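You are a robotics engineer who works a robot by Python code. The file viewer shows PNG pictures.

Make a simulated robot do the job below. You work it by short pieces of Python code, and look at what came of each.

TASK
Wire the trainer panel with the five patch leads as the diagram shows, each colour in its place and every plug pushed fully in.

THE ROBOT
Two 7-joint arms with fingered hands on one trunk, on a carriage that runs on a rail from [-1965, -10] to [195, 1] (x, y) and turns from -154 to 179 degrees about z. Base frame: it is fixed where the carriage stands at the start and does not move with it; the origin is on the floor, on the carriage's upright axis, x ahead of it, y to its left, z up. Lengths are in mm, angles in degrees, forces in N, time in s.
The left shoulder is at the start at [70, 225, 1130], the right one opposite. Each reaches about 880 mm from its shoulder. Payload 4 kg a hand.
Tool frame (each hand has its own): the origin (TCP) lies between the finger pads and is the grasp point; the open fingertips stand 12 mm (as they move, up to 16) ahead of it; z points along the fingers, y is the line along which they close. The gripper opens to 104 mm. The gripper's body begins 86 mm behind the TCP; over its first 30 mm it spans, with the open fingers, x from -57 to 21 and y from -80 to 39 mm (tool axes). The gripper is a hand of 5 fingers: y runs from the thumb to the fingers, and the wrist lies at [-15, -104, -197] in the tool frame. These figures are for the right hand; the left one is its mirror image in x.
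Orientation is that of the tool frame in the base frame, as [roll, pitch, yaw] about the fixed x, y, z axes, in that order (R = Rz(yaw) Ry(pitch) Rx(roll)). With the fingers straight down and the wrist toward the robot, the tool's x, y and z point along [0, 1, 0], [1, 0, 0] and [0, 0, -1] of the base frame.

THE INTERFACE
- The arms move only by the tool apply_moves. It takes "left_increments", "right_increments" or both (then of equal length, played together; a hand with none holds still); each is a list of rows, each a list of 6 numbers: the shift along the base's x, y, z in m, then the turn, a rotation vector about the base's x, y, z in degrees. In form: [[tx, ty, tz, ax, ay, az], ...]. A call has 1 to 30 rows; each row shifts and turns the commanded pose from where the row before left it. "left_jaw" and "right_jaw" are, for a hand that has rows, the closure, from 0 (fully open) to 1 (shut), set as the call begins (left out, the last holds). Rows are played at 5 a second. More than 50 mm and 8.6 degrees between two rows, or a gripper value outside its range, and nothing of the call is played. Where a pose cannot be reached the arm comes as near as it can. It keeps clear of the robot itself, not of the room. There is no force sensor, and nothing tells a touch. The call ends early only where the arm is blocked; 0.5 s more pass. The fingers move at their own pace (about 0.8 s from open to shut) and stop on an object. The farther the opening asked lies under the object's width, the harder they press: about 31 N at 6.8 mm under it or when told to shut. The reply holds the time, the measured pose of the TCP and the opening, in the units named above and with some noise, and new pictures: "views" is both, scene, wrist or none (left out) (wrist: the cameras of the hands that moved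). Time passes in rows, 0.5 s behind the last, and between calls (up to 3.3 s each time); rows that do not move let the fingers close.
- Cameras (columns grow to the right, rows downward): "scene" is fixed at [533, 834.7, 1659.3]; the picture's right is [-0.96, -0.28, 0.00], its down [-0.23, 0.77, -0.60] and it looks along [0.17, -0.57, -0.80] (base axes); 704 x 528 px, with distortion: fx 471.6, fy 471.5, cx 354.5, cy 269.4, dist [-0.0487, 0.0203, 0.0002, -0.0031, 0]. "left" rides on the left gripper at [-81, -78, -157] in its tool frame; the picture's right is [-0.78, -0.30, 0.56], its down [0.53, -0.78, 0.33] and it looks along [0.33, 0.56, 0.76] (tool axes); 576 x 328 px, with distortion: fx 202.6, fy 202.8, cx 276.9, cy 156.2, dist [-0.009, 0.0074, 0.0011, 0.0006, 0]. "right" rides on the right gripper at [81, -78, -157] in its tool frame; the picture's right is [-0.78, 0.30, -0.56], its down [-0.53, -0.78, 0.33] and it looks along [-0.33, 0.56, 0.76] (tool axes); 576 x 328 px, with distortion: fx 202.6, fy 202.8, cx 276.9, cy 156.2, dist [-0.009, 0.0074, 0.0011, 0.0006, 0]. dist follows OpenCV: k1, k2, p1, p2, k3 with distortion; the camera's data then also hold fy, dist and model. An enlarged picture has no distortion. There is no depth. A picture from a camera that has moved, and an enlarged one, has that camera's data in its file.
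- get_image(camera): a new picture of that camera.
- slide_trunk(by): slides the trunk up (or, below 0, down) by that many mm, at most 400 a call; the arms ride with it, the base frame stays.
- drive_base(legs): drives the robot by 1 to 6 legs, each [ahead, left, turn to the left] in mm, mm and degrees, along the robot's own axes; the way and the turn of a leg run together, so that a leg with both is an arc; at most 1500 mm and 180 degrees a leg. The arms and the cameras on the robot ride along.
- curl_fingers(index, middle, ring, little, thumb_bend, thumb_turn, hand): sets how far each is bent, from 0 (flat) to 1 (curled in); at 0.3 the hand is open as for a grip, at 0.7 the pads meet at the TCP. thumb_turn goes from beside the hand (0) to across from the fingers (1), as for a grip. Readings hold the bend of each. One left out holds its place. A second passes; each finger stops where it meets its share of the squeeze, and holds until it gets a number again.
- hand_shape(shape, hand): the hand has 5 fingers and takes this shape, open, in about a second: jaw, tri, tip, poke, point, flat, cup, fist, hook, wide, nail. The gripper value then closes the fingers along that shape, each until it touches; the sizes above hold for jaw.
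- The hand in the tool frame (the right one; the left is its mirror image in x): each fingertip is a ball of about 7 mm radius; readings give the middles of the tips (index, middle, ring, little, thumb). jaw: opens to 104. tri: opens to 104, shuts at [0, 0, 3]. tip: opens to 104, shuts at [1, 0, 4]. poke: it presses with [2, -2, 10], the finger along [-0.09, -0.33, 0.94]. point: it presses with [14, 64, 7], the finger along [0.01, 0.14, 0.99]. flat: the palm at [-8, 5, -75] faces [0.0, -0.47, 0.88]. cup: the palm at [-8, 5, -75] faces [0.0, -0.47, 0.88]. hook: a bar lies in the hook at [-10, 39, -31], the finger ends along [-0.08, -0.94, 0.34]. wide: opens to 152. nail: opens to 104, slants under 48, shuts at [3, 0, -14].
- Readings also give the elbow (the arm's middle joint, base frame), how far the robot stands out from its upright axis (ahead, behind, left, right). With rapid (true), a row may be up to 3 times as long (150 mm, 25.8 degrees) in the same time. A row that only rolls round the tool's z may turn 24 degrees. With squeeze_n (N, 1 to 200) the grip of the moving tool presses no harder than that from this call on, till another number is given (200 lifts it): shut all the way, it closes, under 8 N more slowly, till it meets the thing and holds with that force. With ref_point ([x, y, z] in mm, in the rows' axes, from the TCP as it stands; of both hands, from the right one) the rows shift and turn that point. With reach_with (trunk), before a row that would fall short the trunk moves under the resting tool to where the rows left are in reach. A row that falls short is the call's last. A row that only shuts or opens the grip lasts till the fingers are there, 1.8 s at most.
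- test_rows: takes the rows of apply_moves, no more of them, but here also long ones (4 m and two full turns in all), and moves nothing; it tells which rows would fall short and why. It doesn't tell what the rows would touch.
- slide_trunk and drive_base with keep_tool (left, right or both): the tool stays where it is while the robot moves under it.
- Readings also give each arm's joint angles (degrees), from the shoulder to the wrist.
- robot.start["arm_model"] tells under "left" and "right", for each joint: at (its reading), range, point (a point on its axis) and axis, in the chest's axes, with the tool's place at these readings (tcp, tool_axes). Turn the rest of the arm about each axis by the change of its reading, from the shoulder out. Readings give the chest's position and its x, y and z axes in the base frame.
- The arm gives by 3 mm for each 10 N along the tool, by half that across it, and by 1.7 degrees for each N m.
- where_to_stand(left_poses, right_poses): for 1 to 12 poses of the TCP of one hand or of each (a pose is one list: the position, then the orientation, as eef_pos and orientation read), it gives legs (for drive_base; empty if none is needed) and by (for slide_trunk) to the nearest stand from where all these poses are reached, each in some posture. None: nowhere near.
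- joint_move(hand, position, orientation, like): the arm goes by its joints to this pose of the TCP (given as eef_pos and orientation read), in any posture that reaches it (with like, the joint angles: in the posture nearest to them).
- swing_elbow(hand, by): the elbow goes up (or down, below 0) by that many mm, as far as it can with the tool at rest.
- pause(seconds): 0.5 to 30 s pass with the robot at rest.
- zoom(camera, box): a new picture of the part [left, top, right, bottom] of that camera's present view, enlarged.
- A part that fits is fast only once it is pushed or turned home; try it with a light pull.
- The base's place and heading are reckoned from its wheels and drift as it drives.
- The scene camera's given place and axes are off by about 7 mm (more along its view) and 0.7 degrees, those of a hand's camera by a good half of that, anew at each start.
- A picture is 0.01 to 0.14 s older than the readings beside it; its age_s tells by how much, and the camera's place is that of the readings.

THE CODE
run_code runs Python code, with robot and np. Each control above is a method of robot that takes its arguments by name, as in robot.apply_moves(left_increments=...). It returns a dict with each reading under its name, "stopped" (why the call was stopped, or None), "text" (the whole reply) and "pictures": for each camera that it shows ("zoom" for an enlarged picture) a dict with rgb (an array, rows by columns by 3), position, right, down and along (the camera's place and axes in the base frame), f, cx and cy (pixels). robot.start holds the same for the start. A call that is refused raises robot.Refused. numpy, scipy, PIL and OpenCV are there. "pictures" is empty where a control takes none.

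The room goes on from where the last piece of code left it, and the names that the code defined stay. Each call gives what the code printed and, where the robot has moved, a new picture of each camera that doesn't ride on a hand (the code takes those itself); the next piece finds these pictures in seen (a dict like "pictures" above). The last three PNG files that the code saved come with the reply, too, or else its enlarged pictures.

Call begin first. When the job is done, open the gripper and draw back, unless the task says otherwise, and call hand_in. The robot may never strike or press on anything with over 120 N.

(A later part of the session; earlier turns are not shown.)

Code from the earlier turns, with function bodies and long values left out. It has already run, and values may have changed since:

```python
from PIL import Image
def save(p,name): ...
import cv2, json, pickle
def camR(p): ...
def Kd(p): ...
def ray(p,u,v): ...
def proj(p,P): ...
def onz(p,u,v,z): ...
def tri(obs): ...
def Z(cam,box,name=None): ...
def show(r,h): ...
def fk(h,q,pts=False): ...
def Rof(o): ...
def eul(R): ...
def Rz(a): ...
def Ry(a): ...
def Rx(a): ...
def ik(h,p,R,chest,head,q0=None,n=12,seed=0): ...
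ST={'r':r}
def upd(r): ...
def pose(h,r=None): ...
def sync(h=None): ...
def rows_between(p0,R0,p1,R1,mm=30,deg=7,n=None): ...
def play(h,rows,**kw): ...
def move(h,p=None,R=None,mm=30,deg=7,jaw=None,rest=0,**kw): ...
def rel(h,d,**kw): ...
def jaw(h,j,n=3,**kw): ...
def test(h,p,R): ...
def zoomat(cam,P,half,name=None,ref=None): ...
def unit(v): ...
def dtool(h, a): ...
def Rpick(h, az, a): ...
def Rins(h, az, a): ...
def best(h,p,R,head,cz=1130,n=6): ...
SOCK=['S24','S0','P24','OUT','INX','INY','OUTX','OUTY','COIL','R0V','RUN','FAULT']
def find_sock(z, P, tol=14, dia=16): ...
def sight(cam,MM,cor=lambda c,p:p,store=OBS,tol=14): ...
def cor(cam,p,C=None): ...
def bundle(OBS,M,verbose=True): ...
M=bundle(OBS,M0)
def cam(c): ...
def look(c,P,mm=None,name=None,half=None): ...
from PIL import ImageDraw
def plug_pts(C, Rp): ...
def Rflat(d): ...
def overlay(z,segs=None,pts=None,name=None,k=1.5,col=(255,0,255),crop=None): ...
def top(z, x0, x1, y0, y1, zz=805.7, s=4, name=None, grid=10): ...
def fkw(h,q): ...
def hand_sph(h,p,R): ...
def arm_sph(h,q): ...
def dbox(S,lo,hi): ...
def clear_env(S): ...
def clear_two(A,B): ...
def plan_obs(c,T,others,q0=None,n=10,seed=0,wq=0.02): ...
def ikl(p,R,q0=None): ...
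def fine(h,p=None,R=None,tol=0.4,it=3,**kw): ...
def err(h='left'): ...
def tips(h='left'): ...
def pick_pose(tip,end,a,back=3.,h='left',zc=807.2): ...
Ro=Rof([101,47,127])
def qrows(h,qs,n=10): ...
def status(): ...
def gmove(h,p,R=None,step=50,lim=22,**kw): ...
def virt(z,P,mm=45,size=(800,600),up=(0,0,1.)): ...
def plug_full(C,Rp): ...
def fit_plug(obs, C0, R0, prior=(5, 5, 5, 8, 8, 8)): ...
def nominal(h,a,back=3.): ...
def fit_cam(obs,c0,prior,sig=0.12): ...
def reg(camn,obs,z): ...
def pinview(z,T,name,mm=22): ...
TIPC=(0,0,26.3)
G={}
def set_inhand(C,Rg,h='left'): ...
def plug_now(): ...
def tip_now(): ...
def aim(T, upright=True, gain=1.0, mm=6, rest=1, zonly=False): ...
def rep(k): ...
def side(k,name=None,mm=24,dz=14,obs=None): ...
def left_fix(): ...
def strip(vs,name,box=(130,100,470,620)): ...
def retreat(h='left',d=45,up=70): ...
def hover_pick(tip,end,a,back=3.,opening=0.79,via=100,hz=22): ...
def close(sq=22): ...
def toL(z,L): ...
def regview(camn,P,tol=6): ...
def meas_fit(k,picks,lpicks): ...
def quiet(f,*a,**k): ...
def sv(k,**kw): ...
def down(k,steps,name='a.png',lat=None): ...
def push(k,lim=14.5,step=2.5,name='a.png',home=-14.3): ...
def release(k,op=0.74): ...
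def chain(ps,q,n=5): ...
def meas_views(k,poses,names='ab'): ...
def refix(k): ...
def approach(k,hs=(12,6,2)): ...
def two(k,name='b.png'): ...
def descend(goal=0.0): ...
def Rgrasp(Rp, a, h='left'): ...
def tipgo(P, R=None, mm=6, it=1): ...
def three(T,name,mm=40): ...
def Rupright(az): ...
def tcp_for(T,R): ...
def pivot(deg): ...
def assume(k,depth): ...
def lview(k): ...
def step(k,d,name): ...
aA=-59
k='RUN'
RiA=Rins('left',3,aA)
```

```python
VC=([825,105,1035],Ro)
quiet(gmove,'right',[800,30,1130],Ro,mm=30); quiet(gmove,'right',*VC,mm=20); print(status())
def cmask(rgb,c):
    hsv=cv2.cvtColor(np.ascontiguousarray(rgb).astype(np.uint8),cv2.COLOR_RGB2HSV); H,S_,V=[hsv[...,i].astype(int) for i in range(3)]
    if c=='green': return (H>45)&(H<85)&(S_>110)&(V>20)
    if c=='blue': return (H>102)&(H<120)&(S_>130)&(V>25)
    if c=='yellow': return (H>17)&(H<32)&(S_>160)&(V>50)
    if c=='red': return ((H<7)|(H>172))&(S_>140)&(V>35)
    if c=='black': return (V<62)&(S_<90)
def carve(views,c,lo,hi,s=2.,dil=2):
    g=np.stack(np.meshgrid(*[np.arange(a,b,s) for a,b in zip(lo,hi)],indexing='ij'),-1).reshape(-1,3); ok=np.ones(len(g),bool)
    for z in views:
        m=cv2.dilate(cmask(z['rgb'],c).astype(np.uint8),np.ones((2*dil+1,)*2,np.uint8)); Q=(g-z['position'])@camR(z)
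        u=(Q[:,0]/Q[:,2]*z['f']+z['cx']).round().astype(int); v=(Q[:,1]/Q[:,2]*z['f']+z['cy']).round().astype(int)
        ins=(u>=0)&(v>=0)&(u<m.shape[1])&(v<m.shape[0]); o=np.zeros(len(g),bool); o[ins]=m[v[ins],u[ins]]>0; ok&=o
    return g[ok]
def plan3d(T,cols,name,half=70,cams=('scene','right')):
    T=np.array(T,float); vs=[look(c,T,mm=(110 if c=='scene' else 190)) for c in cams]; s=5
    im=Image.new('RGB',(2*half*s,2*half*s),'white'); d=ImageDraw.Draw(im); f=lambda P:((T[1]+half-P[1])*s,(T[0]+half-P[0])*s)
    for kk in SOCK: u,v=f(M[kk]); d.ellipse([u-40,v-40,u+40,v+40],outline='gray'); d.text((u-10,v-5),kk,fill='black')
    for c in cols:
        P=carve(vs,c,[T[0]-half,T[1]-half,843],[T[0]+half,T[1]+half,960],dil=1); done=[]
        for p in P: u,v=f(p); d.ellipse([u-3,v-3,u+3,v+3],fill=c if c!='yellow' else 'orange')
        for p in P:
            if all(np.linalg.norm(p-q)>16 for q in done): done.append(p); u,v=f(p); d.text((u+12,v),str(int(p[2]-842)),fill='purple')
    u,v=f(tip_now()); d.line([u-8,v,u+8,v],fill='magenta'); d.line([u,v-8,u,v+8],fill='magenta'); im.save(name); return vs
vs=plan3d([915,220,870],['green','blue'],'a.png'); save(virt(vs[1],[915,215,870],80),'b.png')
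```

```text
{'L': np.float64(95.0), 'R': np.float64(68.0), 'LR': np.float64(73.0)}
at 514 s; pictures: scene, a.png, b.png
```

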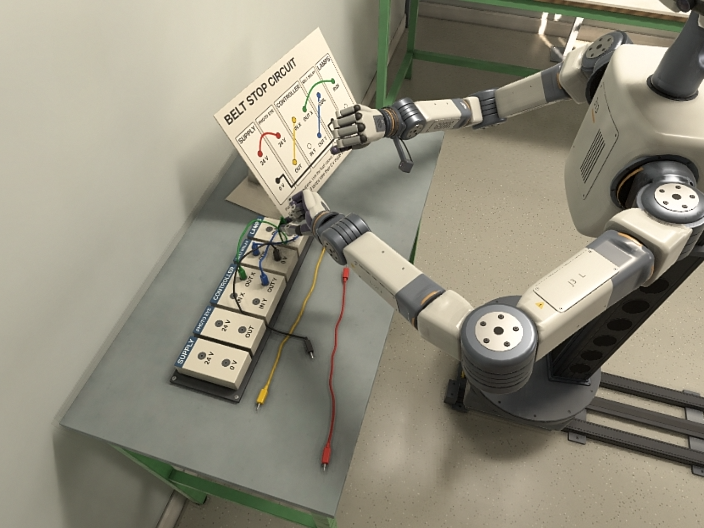

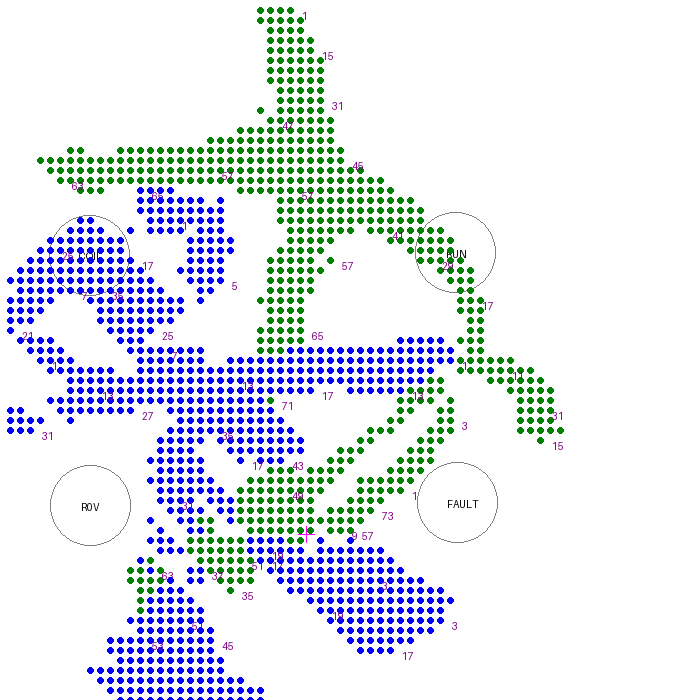

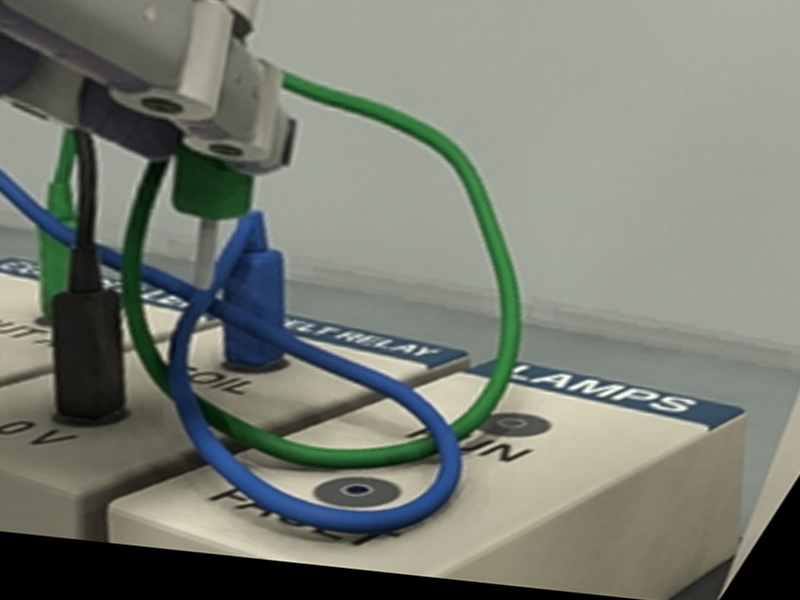

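```python
quiet(aim,[905,224,842+38],upright=False,mm=5); quiet(aim,[930,220,842+32],upright=False,mm=5); rep(k)
def duo(T,name,mm=60):
    T=np.array(T,float); vs=[virt(look(c,T,mm=mm*1.5),T,mm,size=(520,520)) for c in ('scene','right','left')]; Image.fromarray(np.hstack([x['rgb'] for x in vs])).save(name); return vs
duo(M[k]+[-5,10,22],'a.png',50)
quiet(aim,[931,218,842+12],upright=False,mm=4); rep(k); duo(M[k]+[-5,10,22],'b.png',50)
```

```text
tip [-4.31 21.79 34.5 ] tilt [-0.19 -0.11] cmd err [-2.76 -1.5   3.61] w 4.7
tip [-3.65 20.01 10.91] tilt [-0.09 -0.11] cmd err [-2.98 -0.61  2.8 ] w 4.7
at 519 s; pictures: scene, a.png, b.png
```

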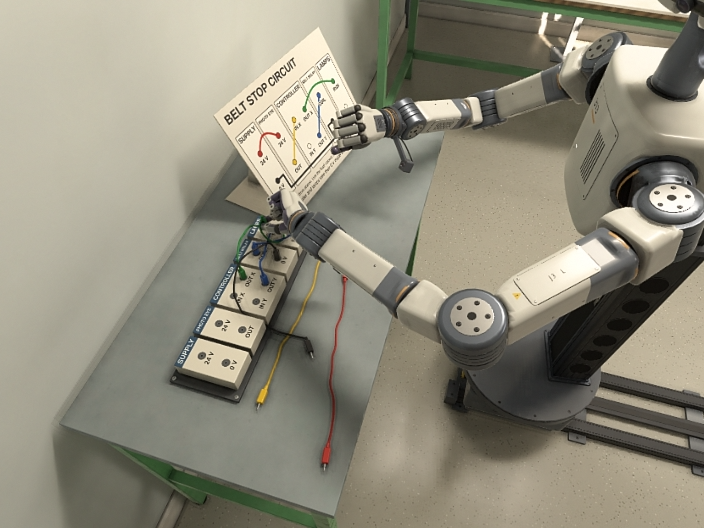

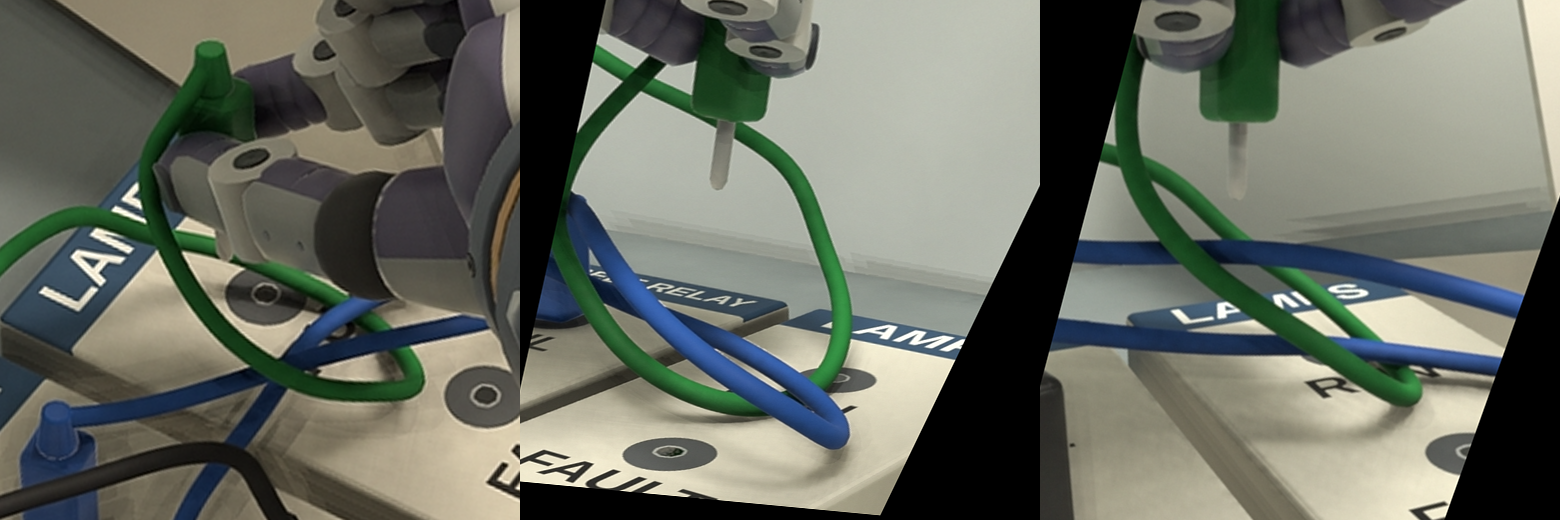

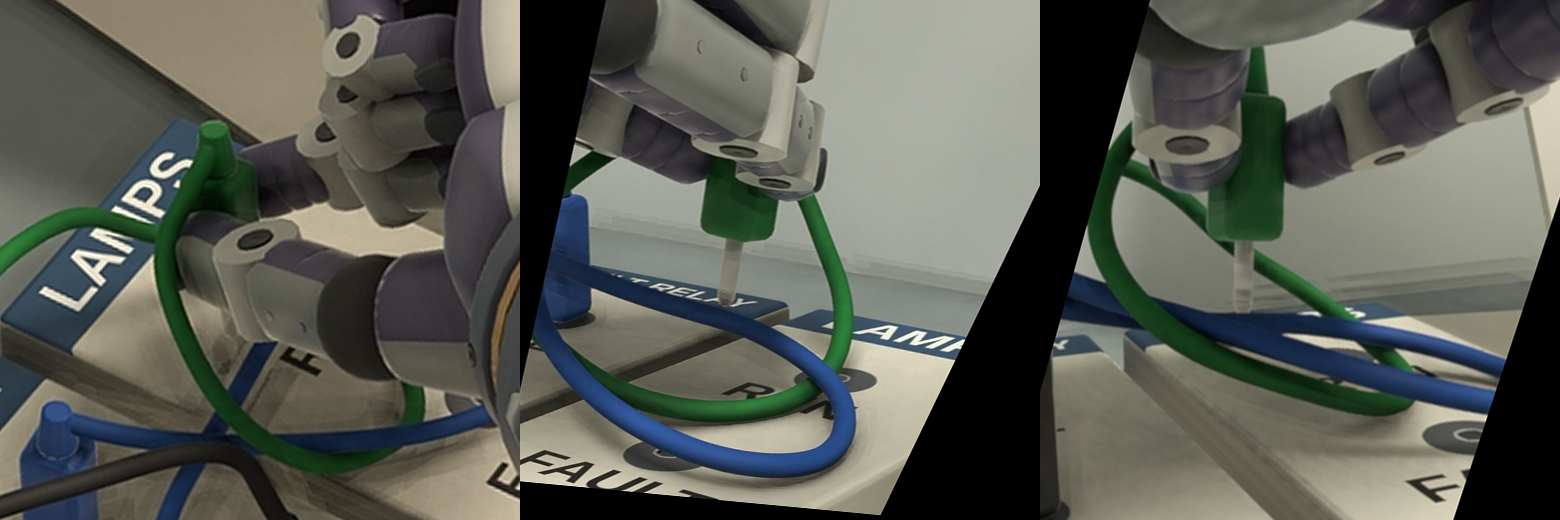

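```python
G['a']=aA; quiet(rel,'left',[0,0,6],mm=3,rest=1); meas_views(k,[(None,None)]); print([o[3] for o in G['oR']])
```

```text
right 2 reg [ 0.35 -0.15  0.93 -0.03  0.07 -0.05] 0.02
left 1 reg [-0.17  0.51  0.1  -0.03 -0.01  0.01] 0.0
['OUT', 'INY']
at 519 s; pictures: scene, a.png, c.png
```

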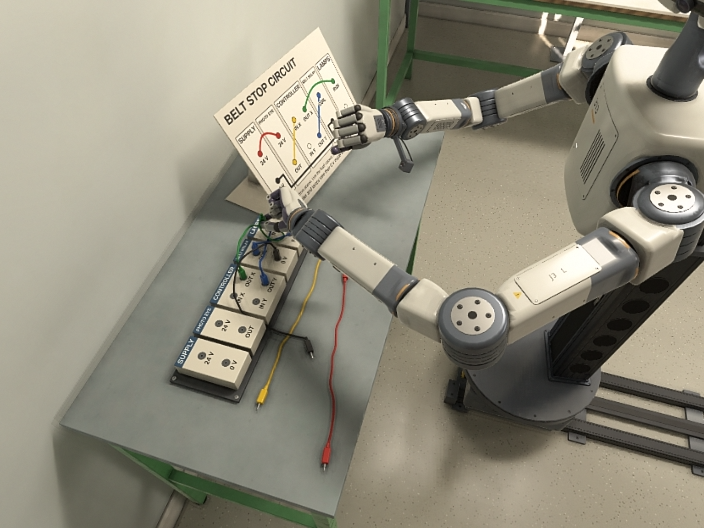

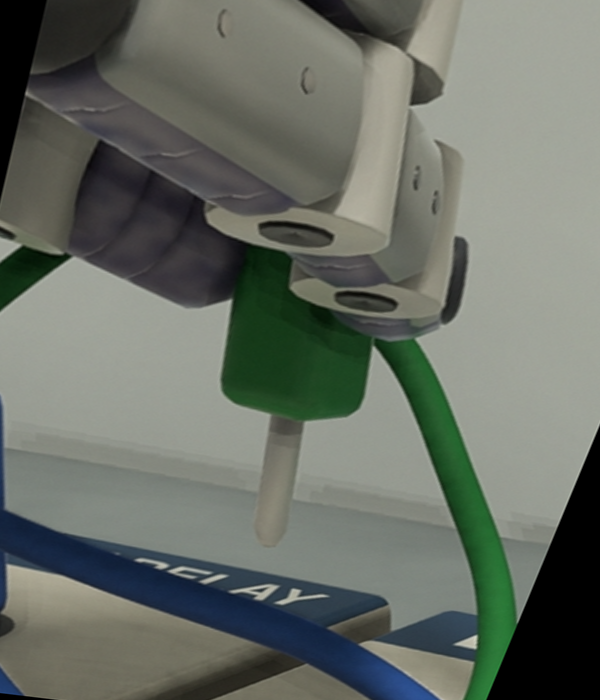

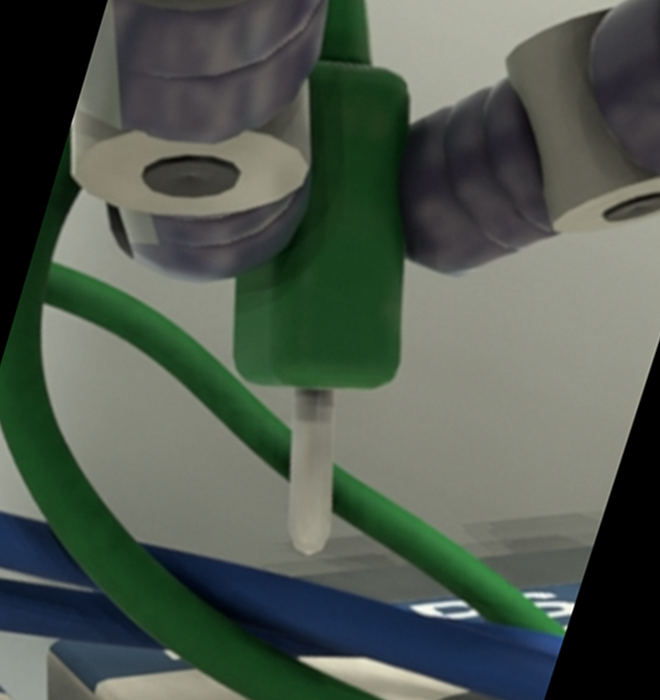

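```python
meas_fit(k,[[(271,530,TIPC),(286,422,(0,0,15.2))]],[(310,536,TIPC),(314,400,(0,0,15.2))])
jaw('left',1.0,n=2,squeeze_n=15)
quiet(aim,M[k]+[-4,19,12],upright=True,mm=3); quiet(aim,M[k]+[-1,8,8],upright=False,mm=3); quiet(aim,M[k]+[0,0,7],upright=False,mm=2); rep(k); print(status(),cam('left')['position'])
duo(M[k]+[0,0,14],'b.png',32)
```

```text
res [0.13 0.07 0.14 0.32]
tip [-5.59 22.29 18.46] tilt [-6.33  4.37] cmd err [-3.18 -0.91  1.5 ] w 4.7
tip [-0.32  0.98  5.78] tilt [-0.2  -0.07] cmd err [-3.45  0.15  0.48] w 5.1
{'L': np.float64(41.0), 'R': np.float64(68.0), 'LR': np.float64(92.0)} [746.25 272.   869.04]
at 524 s; pictures: scene, a.png, b.png
```

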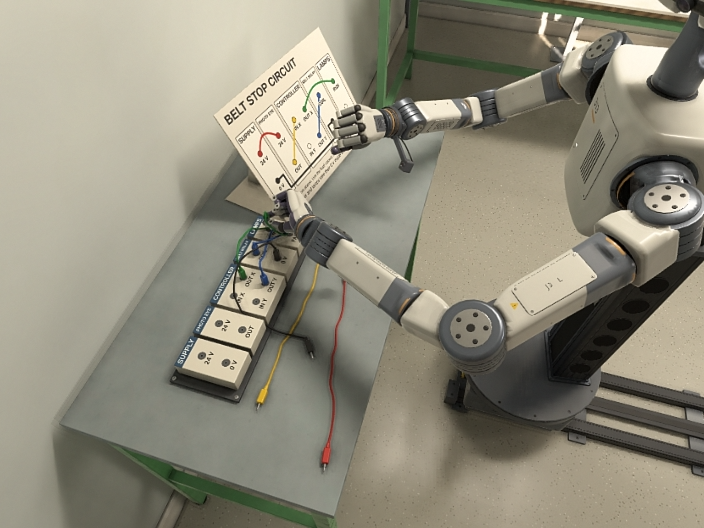

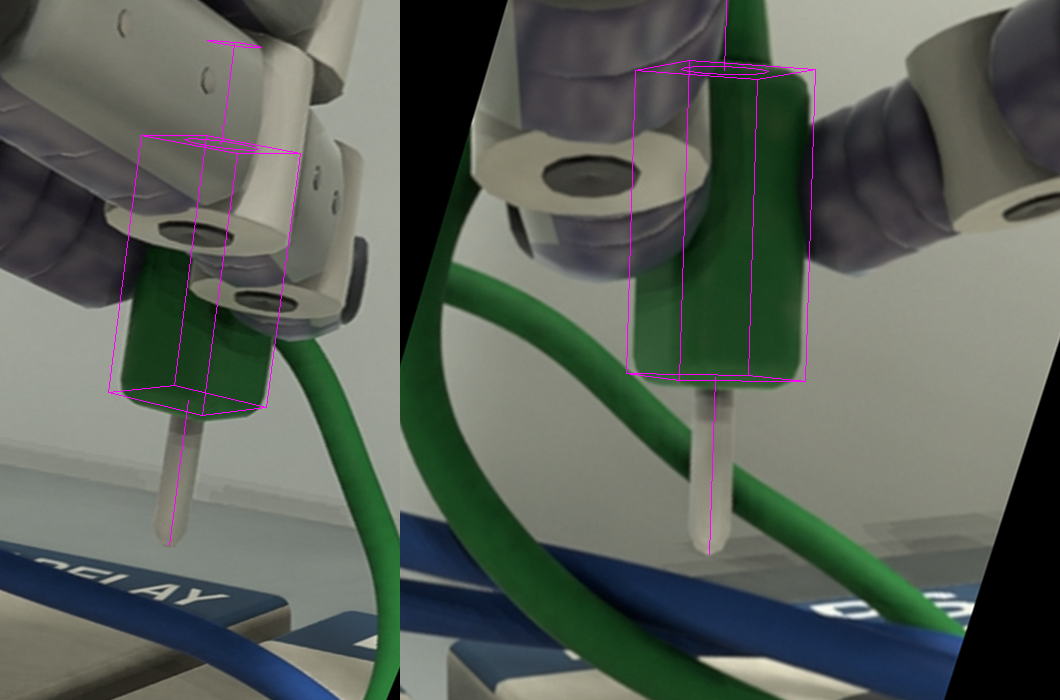

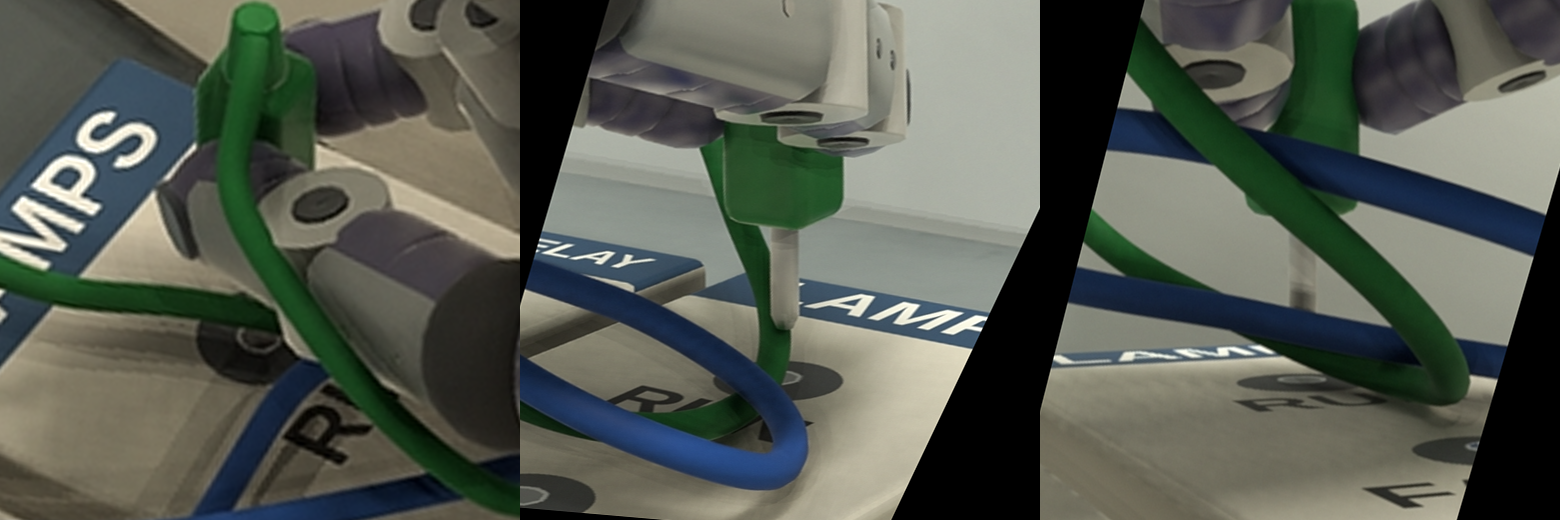

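```python
T=M[k]+[0,0,10]; vs=[look(c,T) for c in ('scene','right','left')]
for pair in ((0,1),(1,2),(0,2)):
    P=carve([vs[i] for i in pair],'green',M[k]+[-25,-25,1],M[k]+[25,30,20],s=1.,dil=0)-M[k]; print(pair,len(P))
    for zz in range(2,19,3):
        Q=P[np.abs(P[:,2]-zz)<0.6]
        if len(Q): print('  z',zz,len(Q),Q.mean(0)[:2],Q.min(0)[:2],Q.max(0)[:2])
save(virt(vs[0],T,22,size=(700,700)),'a.png'); save(virt(vs[1],T,22,size=(700,700)),'b.png'); save(virt(vs[2],T,22,size=(700,700)),'c.png')
```

```text
(0, 1) 1099
  z 2 20 [-3.05 -1.85] [-7. -5.] [3. 1.]
  z 5 29 [-2.76 -0.62] [-8. -4.] [3. 4.]
  z 8 37 [4.3  5.51] [-7. -2.] [16. 13.]
  z 11 71 [9.04 9.69] [-6. -1.] [24. 18.]
  z 14 95 [12.68 13.46] [-5. -1.] [24. 20.]
  z 17 70 [13.5  15.77] [-6.  1.] [24. 23.]
(1, 2) 895
  z 2 72 [-13.07  -4.43] [-25. -11.] [2. 1.]
  z 5 8 [-15.    -9.88] [-17. -11.] [-13.  -9.]
  z 8 26 [-13.65  -8.58] [-18. -11.] [-9. -7.]
  z 11 39 [6.13 7.62] [-15.  -8.] [24. 15.]
  z 14 78 [13.09 12.51] [-13.  -6.] [24. 20.]
  z 17 52 [4.21 7.63] [-12.  -4.] [24. 21.]
(0, 2) 1942
  z 2 140 [-0.89 -4.96] [-21. -25.] [24.  3.]
  z 5 83 [  2.25 -10.22] [-25. -25.] [24.  9.]
  z 8 69 [ 17.91 -20.32] [ 11. -25.] [ 24. -14.]
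  z 11 130 [15.12 -2.75] [  6. -22.] [24. 16.]
  z 14 124 [14.28  1.35] [  1. -18.] [24. 20.]
  z 17 106 [8.85 1.21] [ -8. -13.] [24. 21.]
at 524 s; pictures: a.png, b.png, c.png
```

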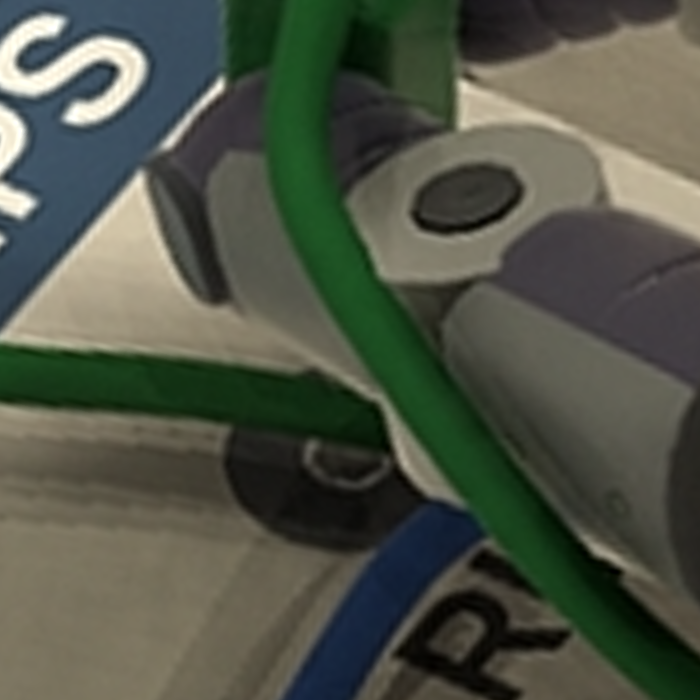

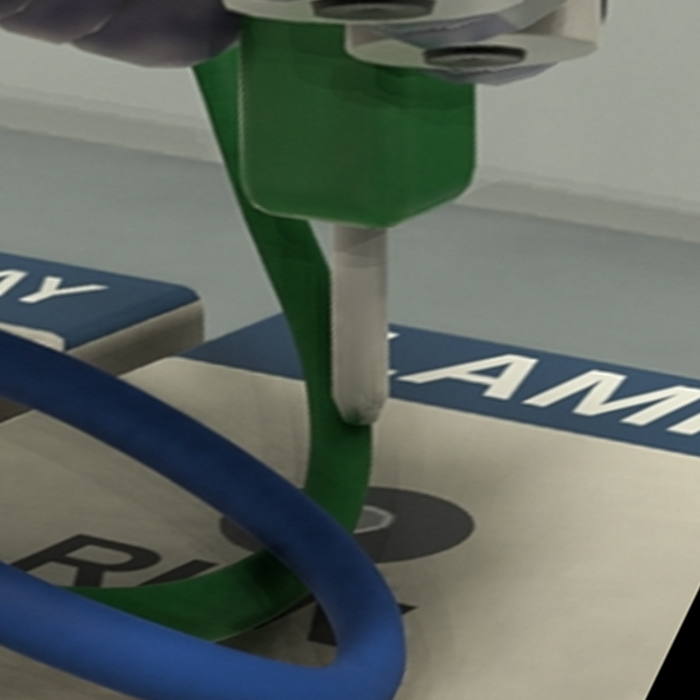

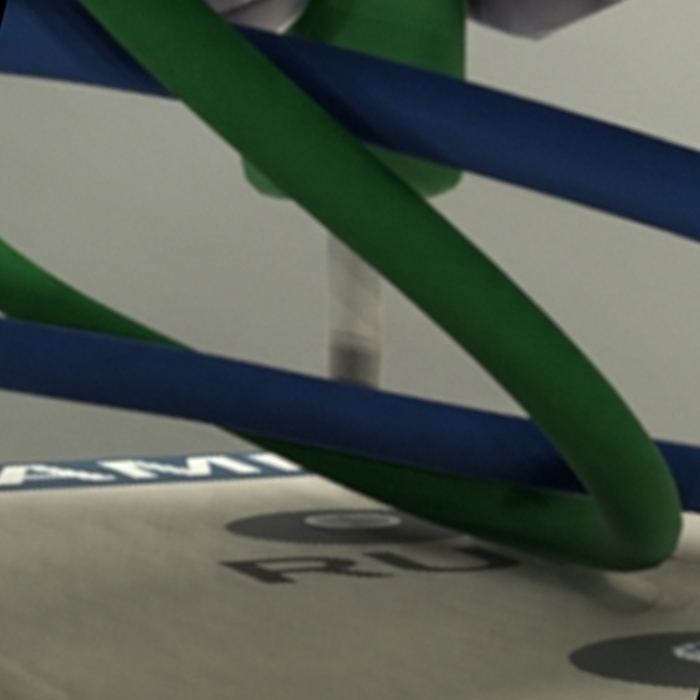

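```python
quiet(aim,M[k]+[-6,8,7],upright=False,mm=3); rep(k); quiet(aim,M[k]+[-6,8,3],upright=False,mm=2); rep(k); quiet(aim,M[k]+[-6,8,1.2],upright=False,mm=2); rep(k)
duo(M[k]+[0,0,10],'a.png',28)
quiet(rel,'left',[7,-8.5,0],mm=2,rest=1); rep(k); duo(M[k]+[0,0,10],'b.png',28)
```

```text
tip [-3.62  8.78  7.78] tilt [-0.2  -0.07] cmd err [-1.07  0.94  1.26] w 5.1
tip [-7.3   7.71  2.78] tilt [-0.17 -0.19] cmd err [-2.39  0.72  1.04] w 5.1
tip [-5.36  7.47  2.19] tilt [-0.09 -0.08] cmd err [-1.79  0.13  2.02] w 5.1
tip [ 1.18 -1.02  0.68] tilt [-0.2  -0.07] cmd err [-2.19  0.13  0.52] w 5.1
at 528 s; pictures: scene, a.png, b.png
```

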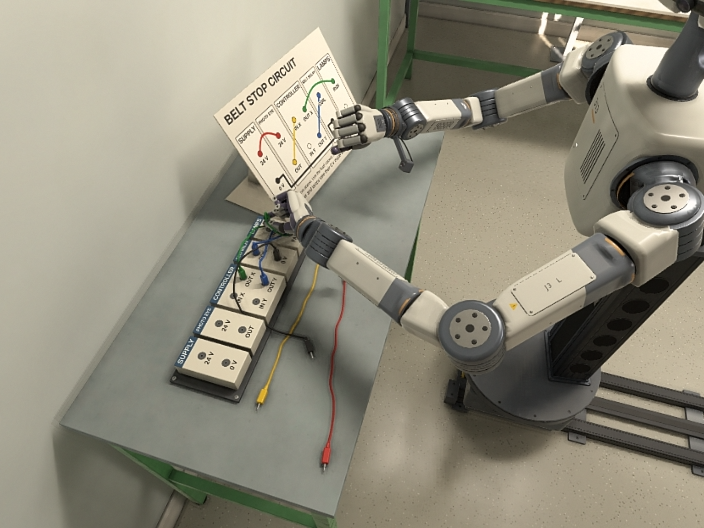

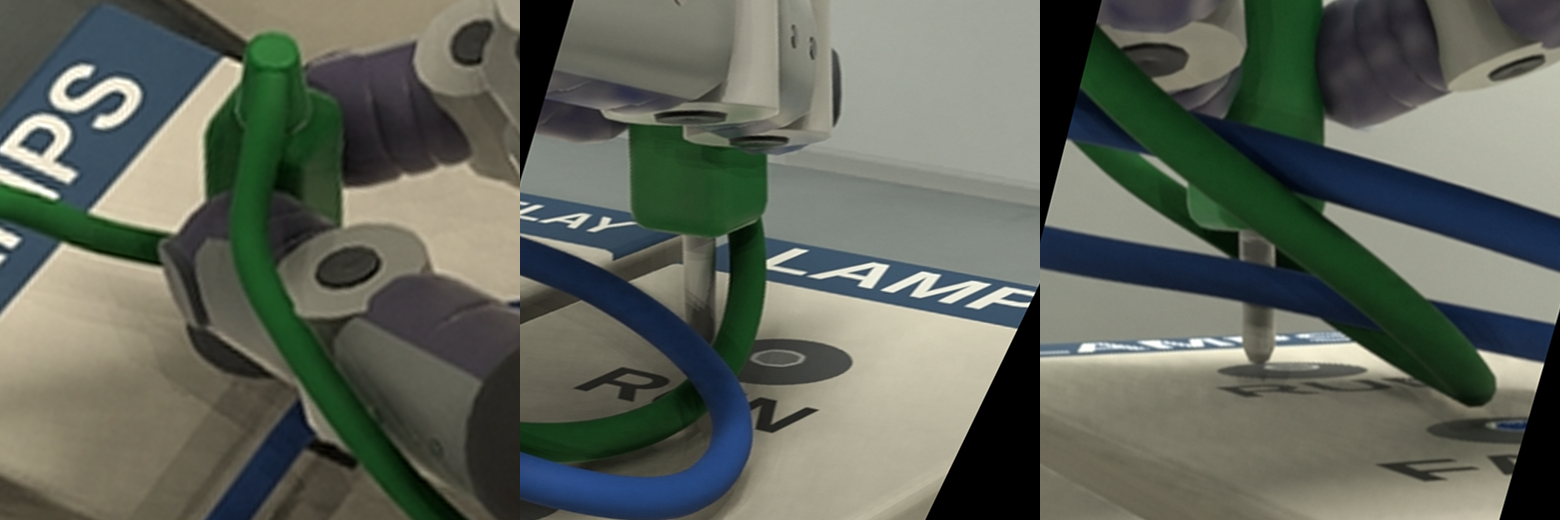

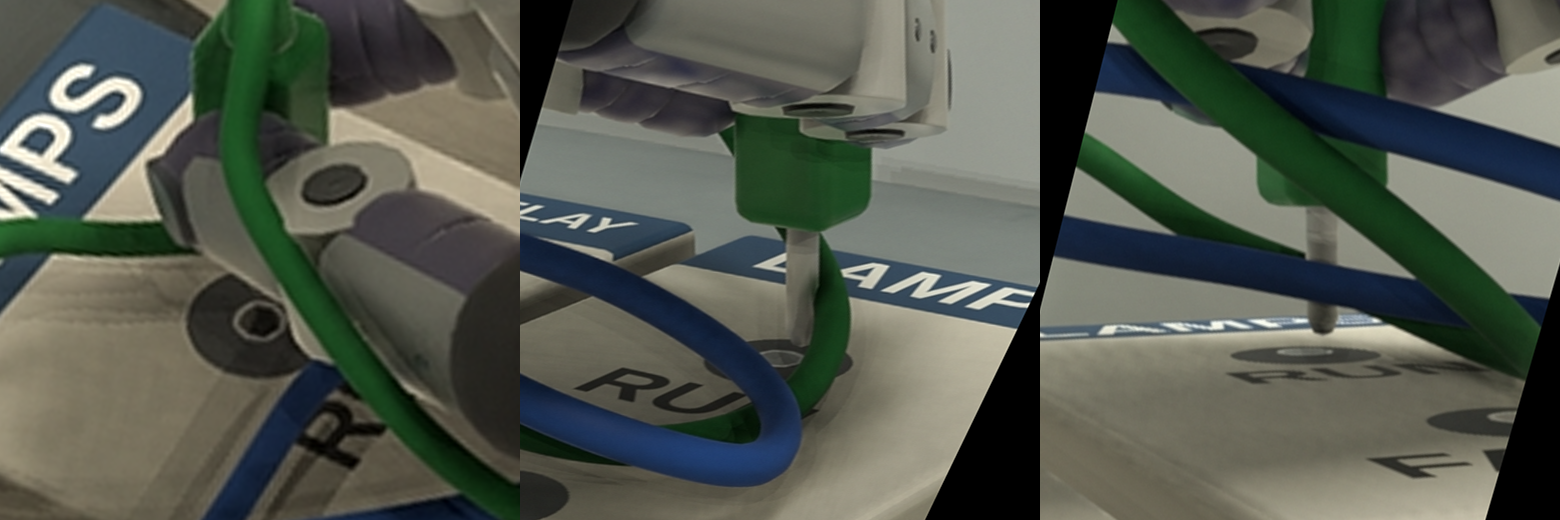

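```python
quiet(rel,'left',[9,-12,0.5],mm=2,rest=1); rep(k); duo(M[k]+[3,-4,10],'a.png',30); print(clear_env(arm_sph('left',np.array(ST['r']['left_joint angles']))).min(1))
quiet(aim,M[k]+[0,0,2],upright=False,mm=2.5); rep(k); duo(M[k]+[0,0,10],'b.png',28)
```

```text
tip [ 10.34 -14.33   2.59] tilt [-0.09 -0.08] cmd err [-2.09 -1.17  1.92] w 5.1
[ 37.21  17.17  30.93 178.18]
tip [ 0.2  -0.19  3.28] tilt [-0.17 -0.19] cmd err [-1.85 -1.3   3.21] w 5.1
at 532 s; pictures: scene, a.png, b.png
```

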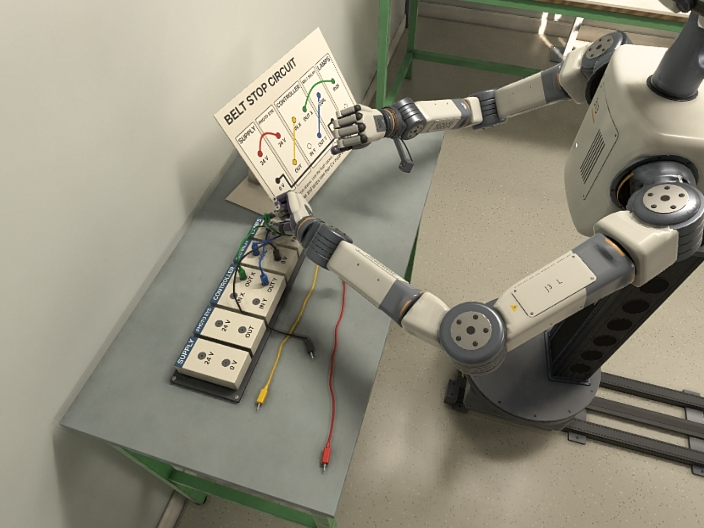

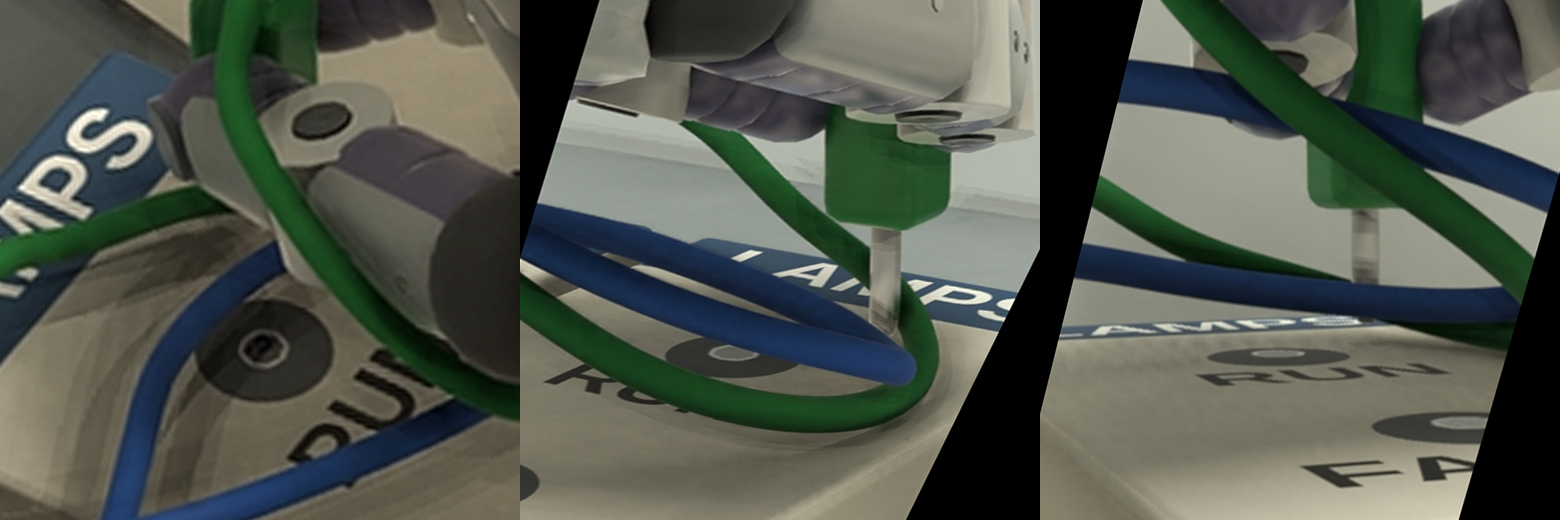

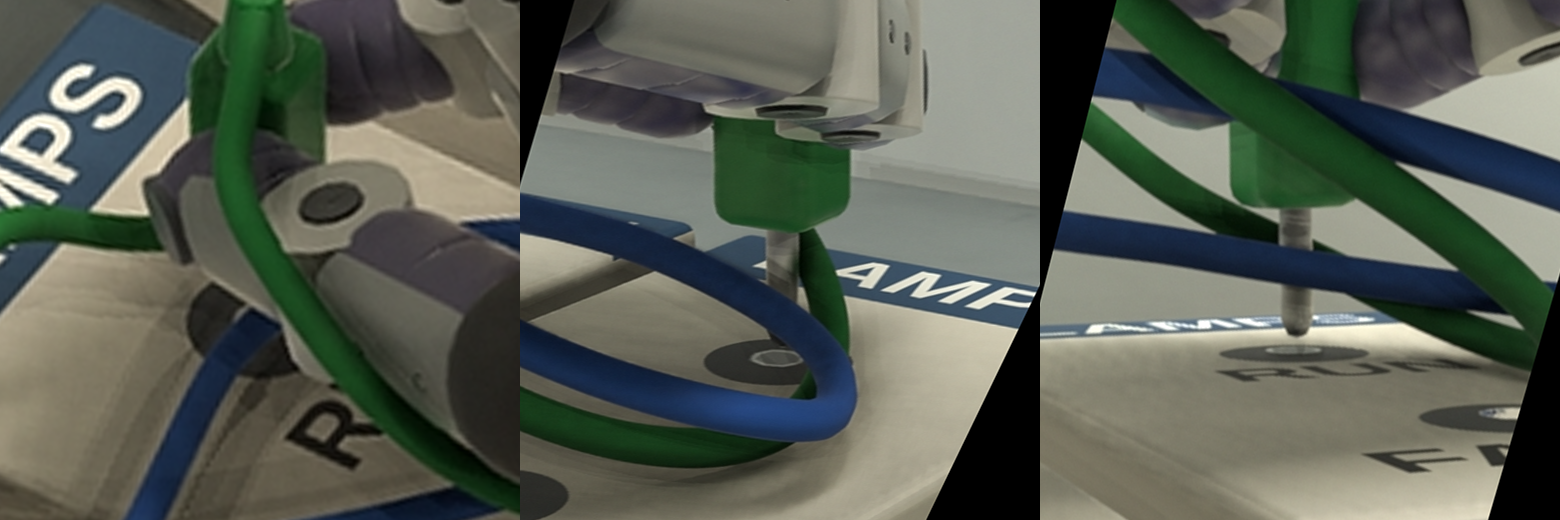

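```python
quiet(gmove,'right',[790,20,1080],Ro,mm=25)
jaw('left',1.0,n=2,squeeze_n=17)
quiet(rel,'left',[-5,5,40],mm=6); quiet(gmove,'left',[905,215,1000],RiA,mm=10)
look('scene',[915,240,910],half=75,name='a.png')
quiet(gmove,'left',[900,215,1075],mm=8); print(status()); look('scene',[915,240,940],half=85,name='b.png'); save(virt(look('right',[915,250,950],mm=300),[915,250,950],170),'c.png')
```

```text
{'L': np.float64(249.0), 'R': np.float64(128.0), 'LR': np.float64(136.0)}
at 544 s; pictures: scene, a.png, b.png, c.png
```

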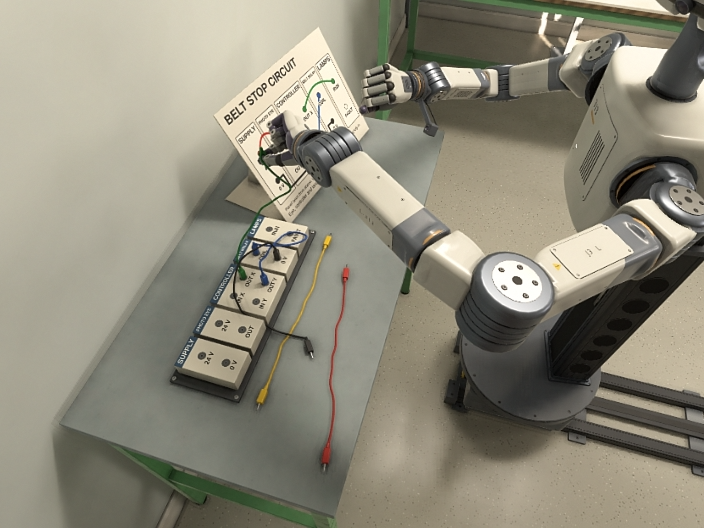

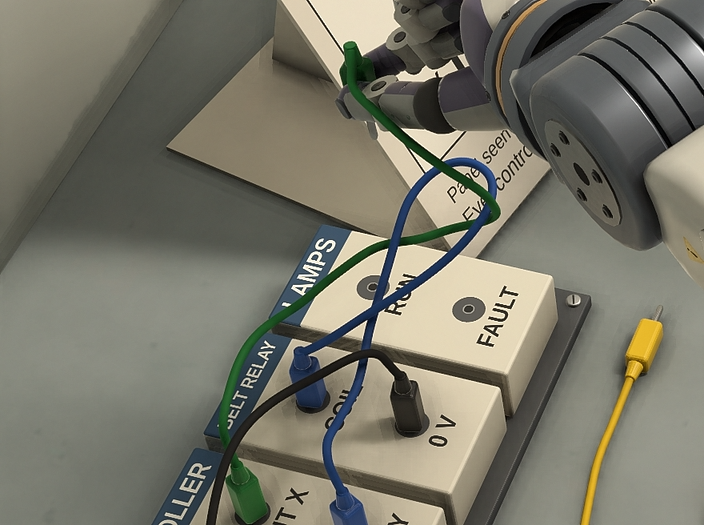

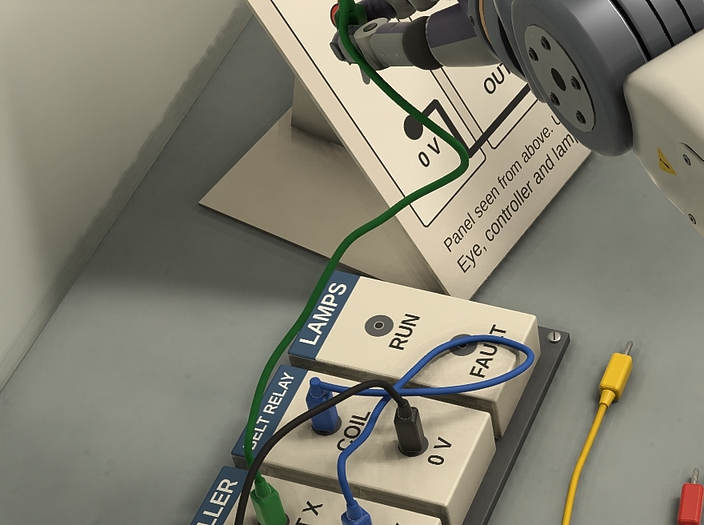

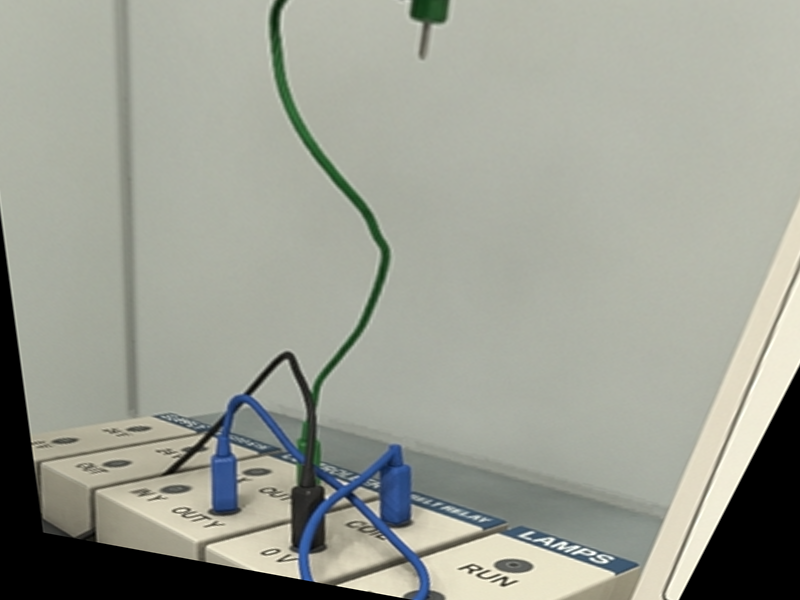

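```python
quiet(gmove,'left',[940,215,1120],mm=8); quiet(gmove,'left',[965,215,1148],mm=5); save(virt(look('right',[935,270,1010],mm=350),[935,270,1010],220),'a.png')
quiet(gmove,'left',[1005,235,1060],mm=8); quiet(gmove,'left',[1010,240,970],mm=8); print(clear_env(arm_sph('left',np.array(ST['r']['left_joint angles']))).min(1),ST['r']['left_joint angles'])
look('scene',[970,260,900],half=80,name='b.png'); save(virt(look('right',[950,250,910],mm=300),[950,250,910],140),'c.png')
```

```text
[153.13 111.92  72.29 108.36] [80.3, 23.0, -75.2, 45.8, 117.5, -35.3, -116.6]
at 560 s; pictures: scene, a.png, b.png, c.png
```

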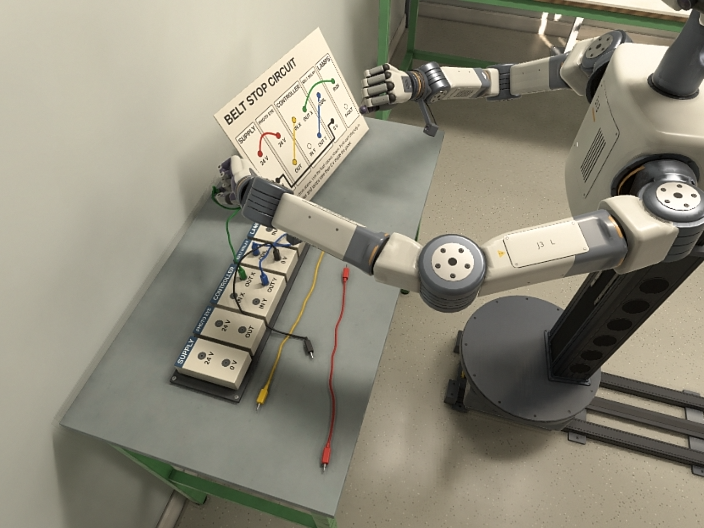

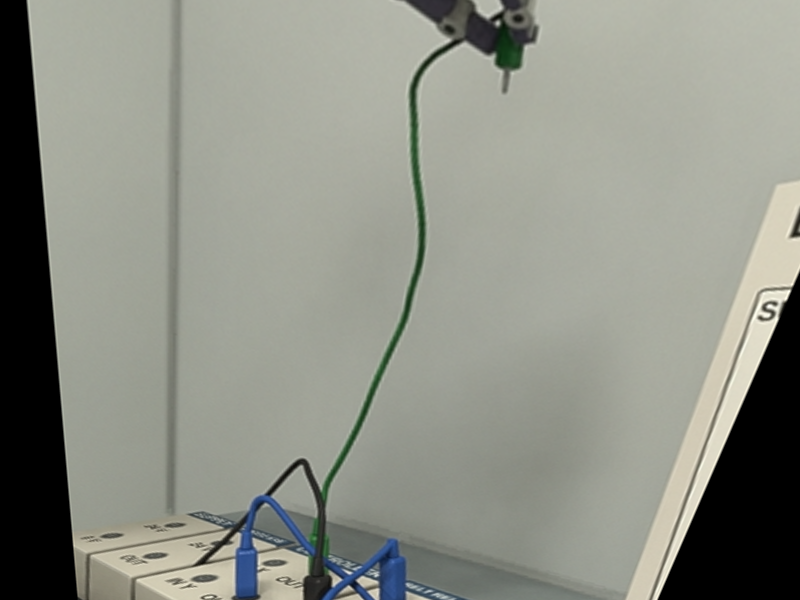

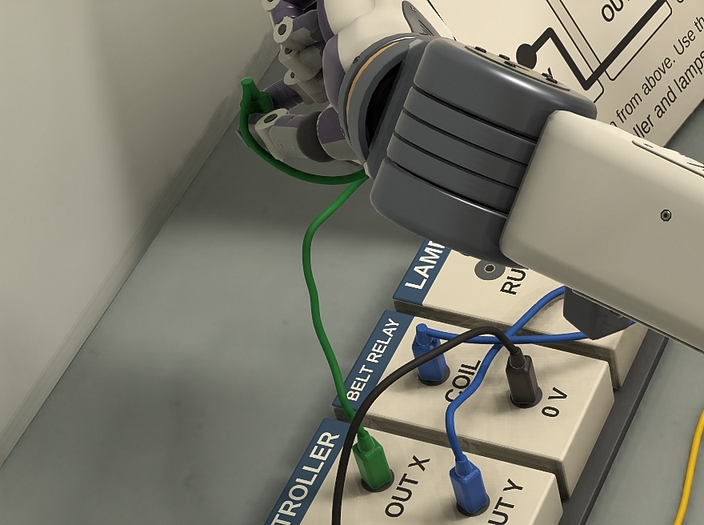

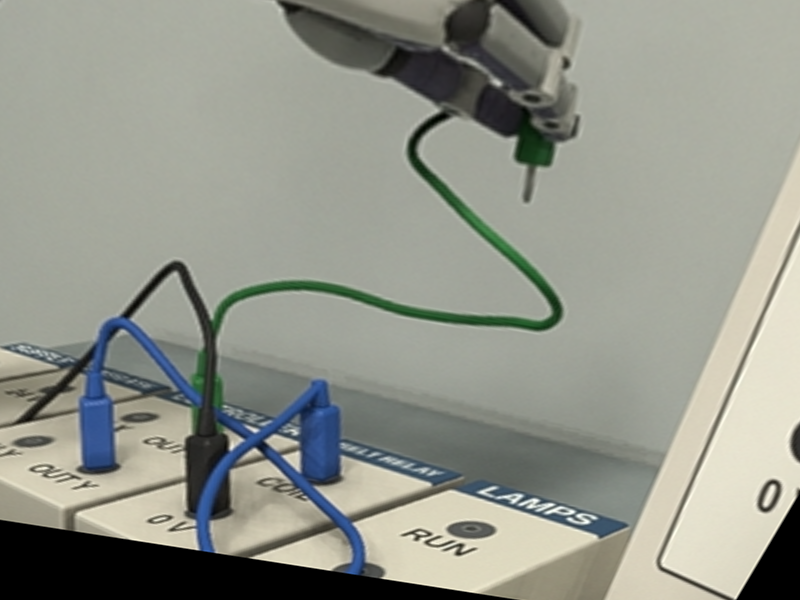

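```python
print(test('left',[1025,250,915],RiA))
quiet(gmove,'left',[1025,250,940],mm=6); quiet(gmove,'left',[1025,250,905],mm=6); print(ST['r']['left_joint angles'],clear_env(arm_sph('left',np.array(ST['r']['left_joint angles']))).min(1))
look('scene',[970,260,880],half=70,name='a.png'); save(virt(look('right',[960,240,880],mm=300),[960,240,880],110),'b.png'); save(cam('left'),'c.png')
```

```text
every row is in reach
left fingertips at the last pose, as now bent (base frame): [[1026.0, 240.0, 914.0], [977.0, 249.0, 954.0], [979.0, 251.0, 972.0], [981.0, 252.0, 985.0], [1024.0, 261.0, 915.0]]
[74.5, 15.3, -66.3, 29.5, 120.8, -38.9, -133.7] [88.05 46.33 66.95 92.68]
at 570 s; pictures: scene, a.png, b.png, c.png
```

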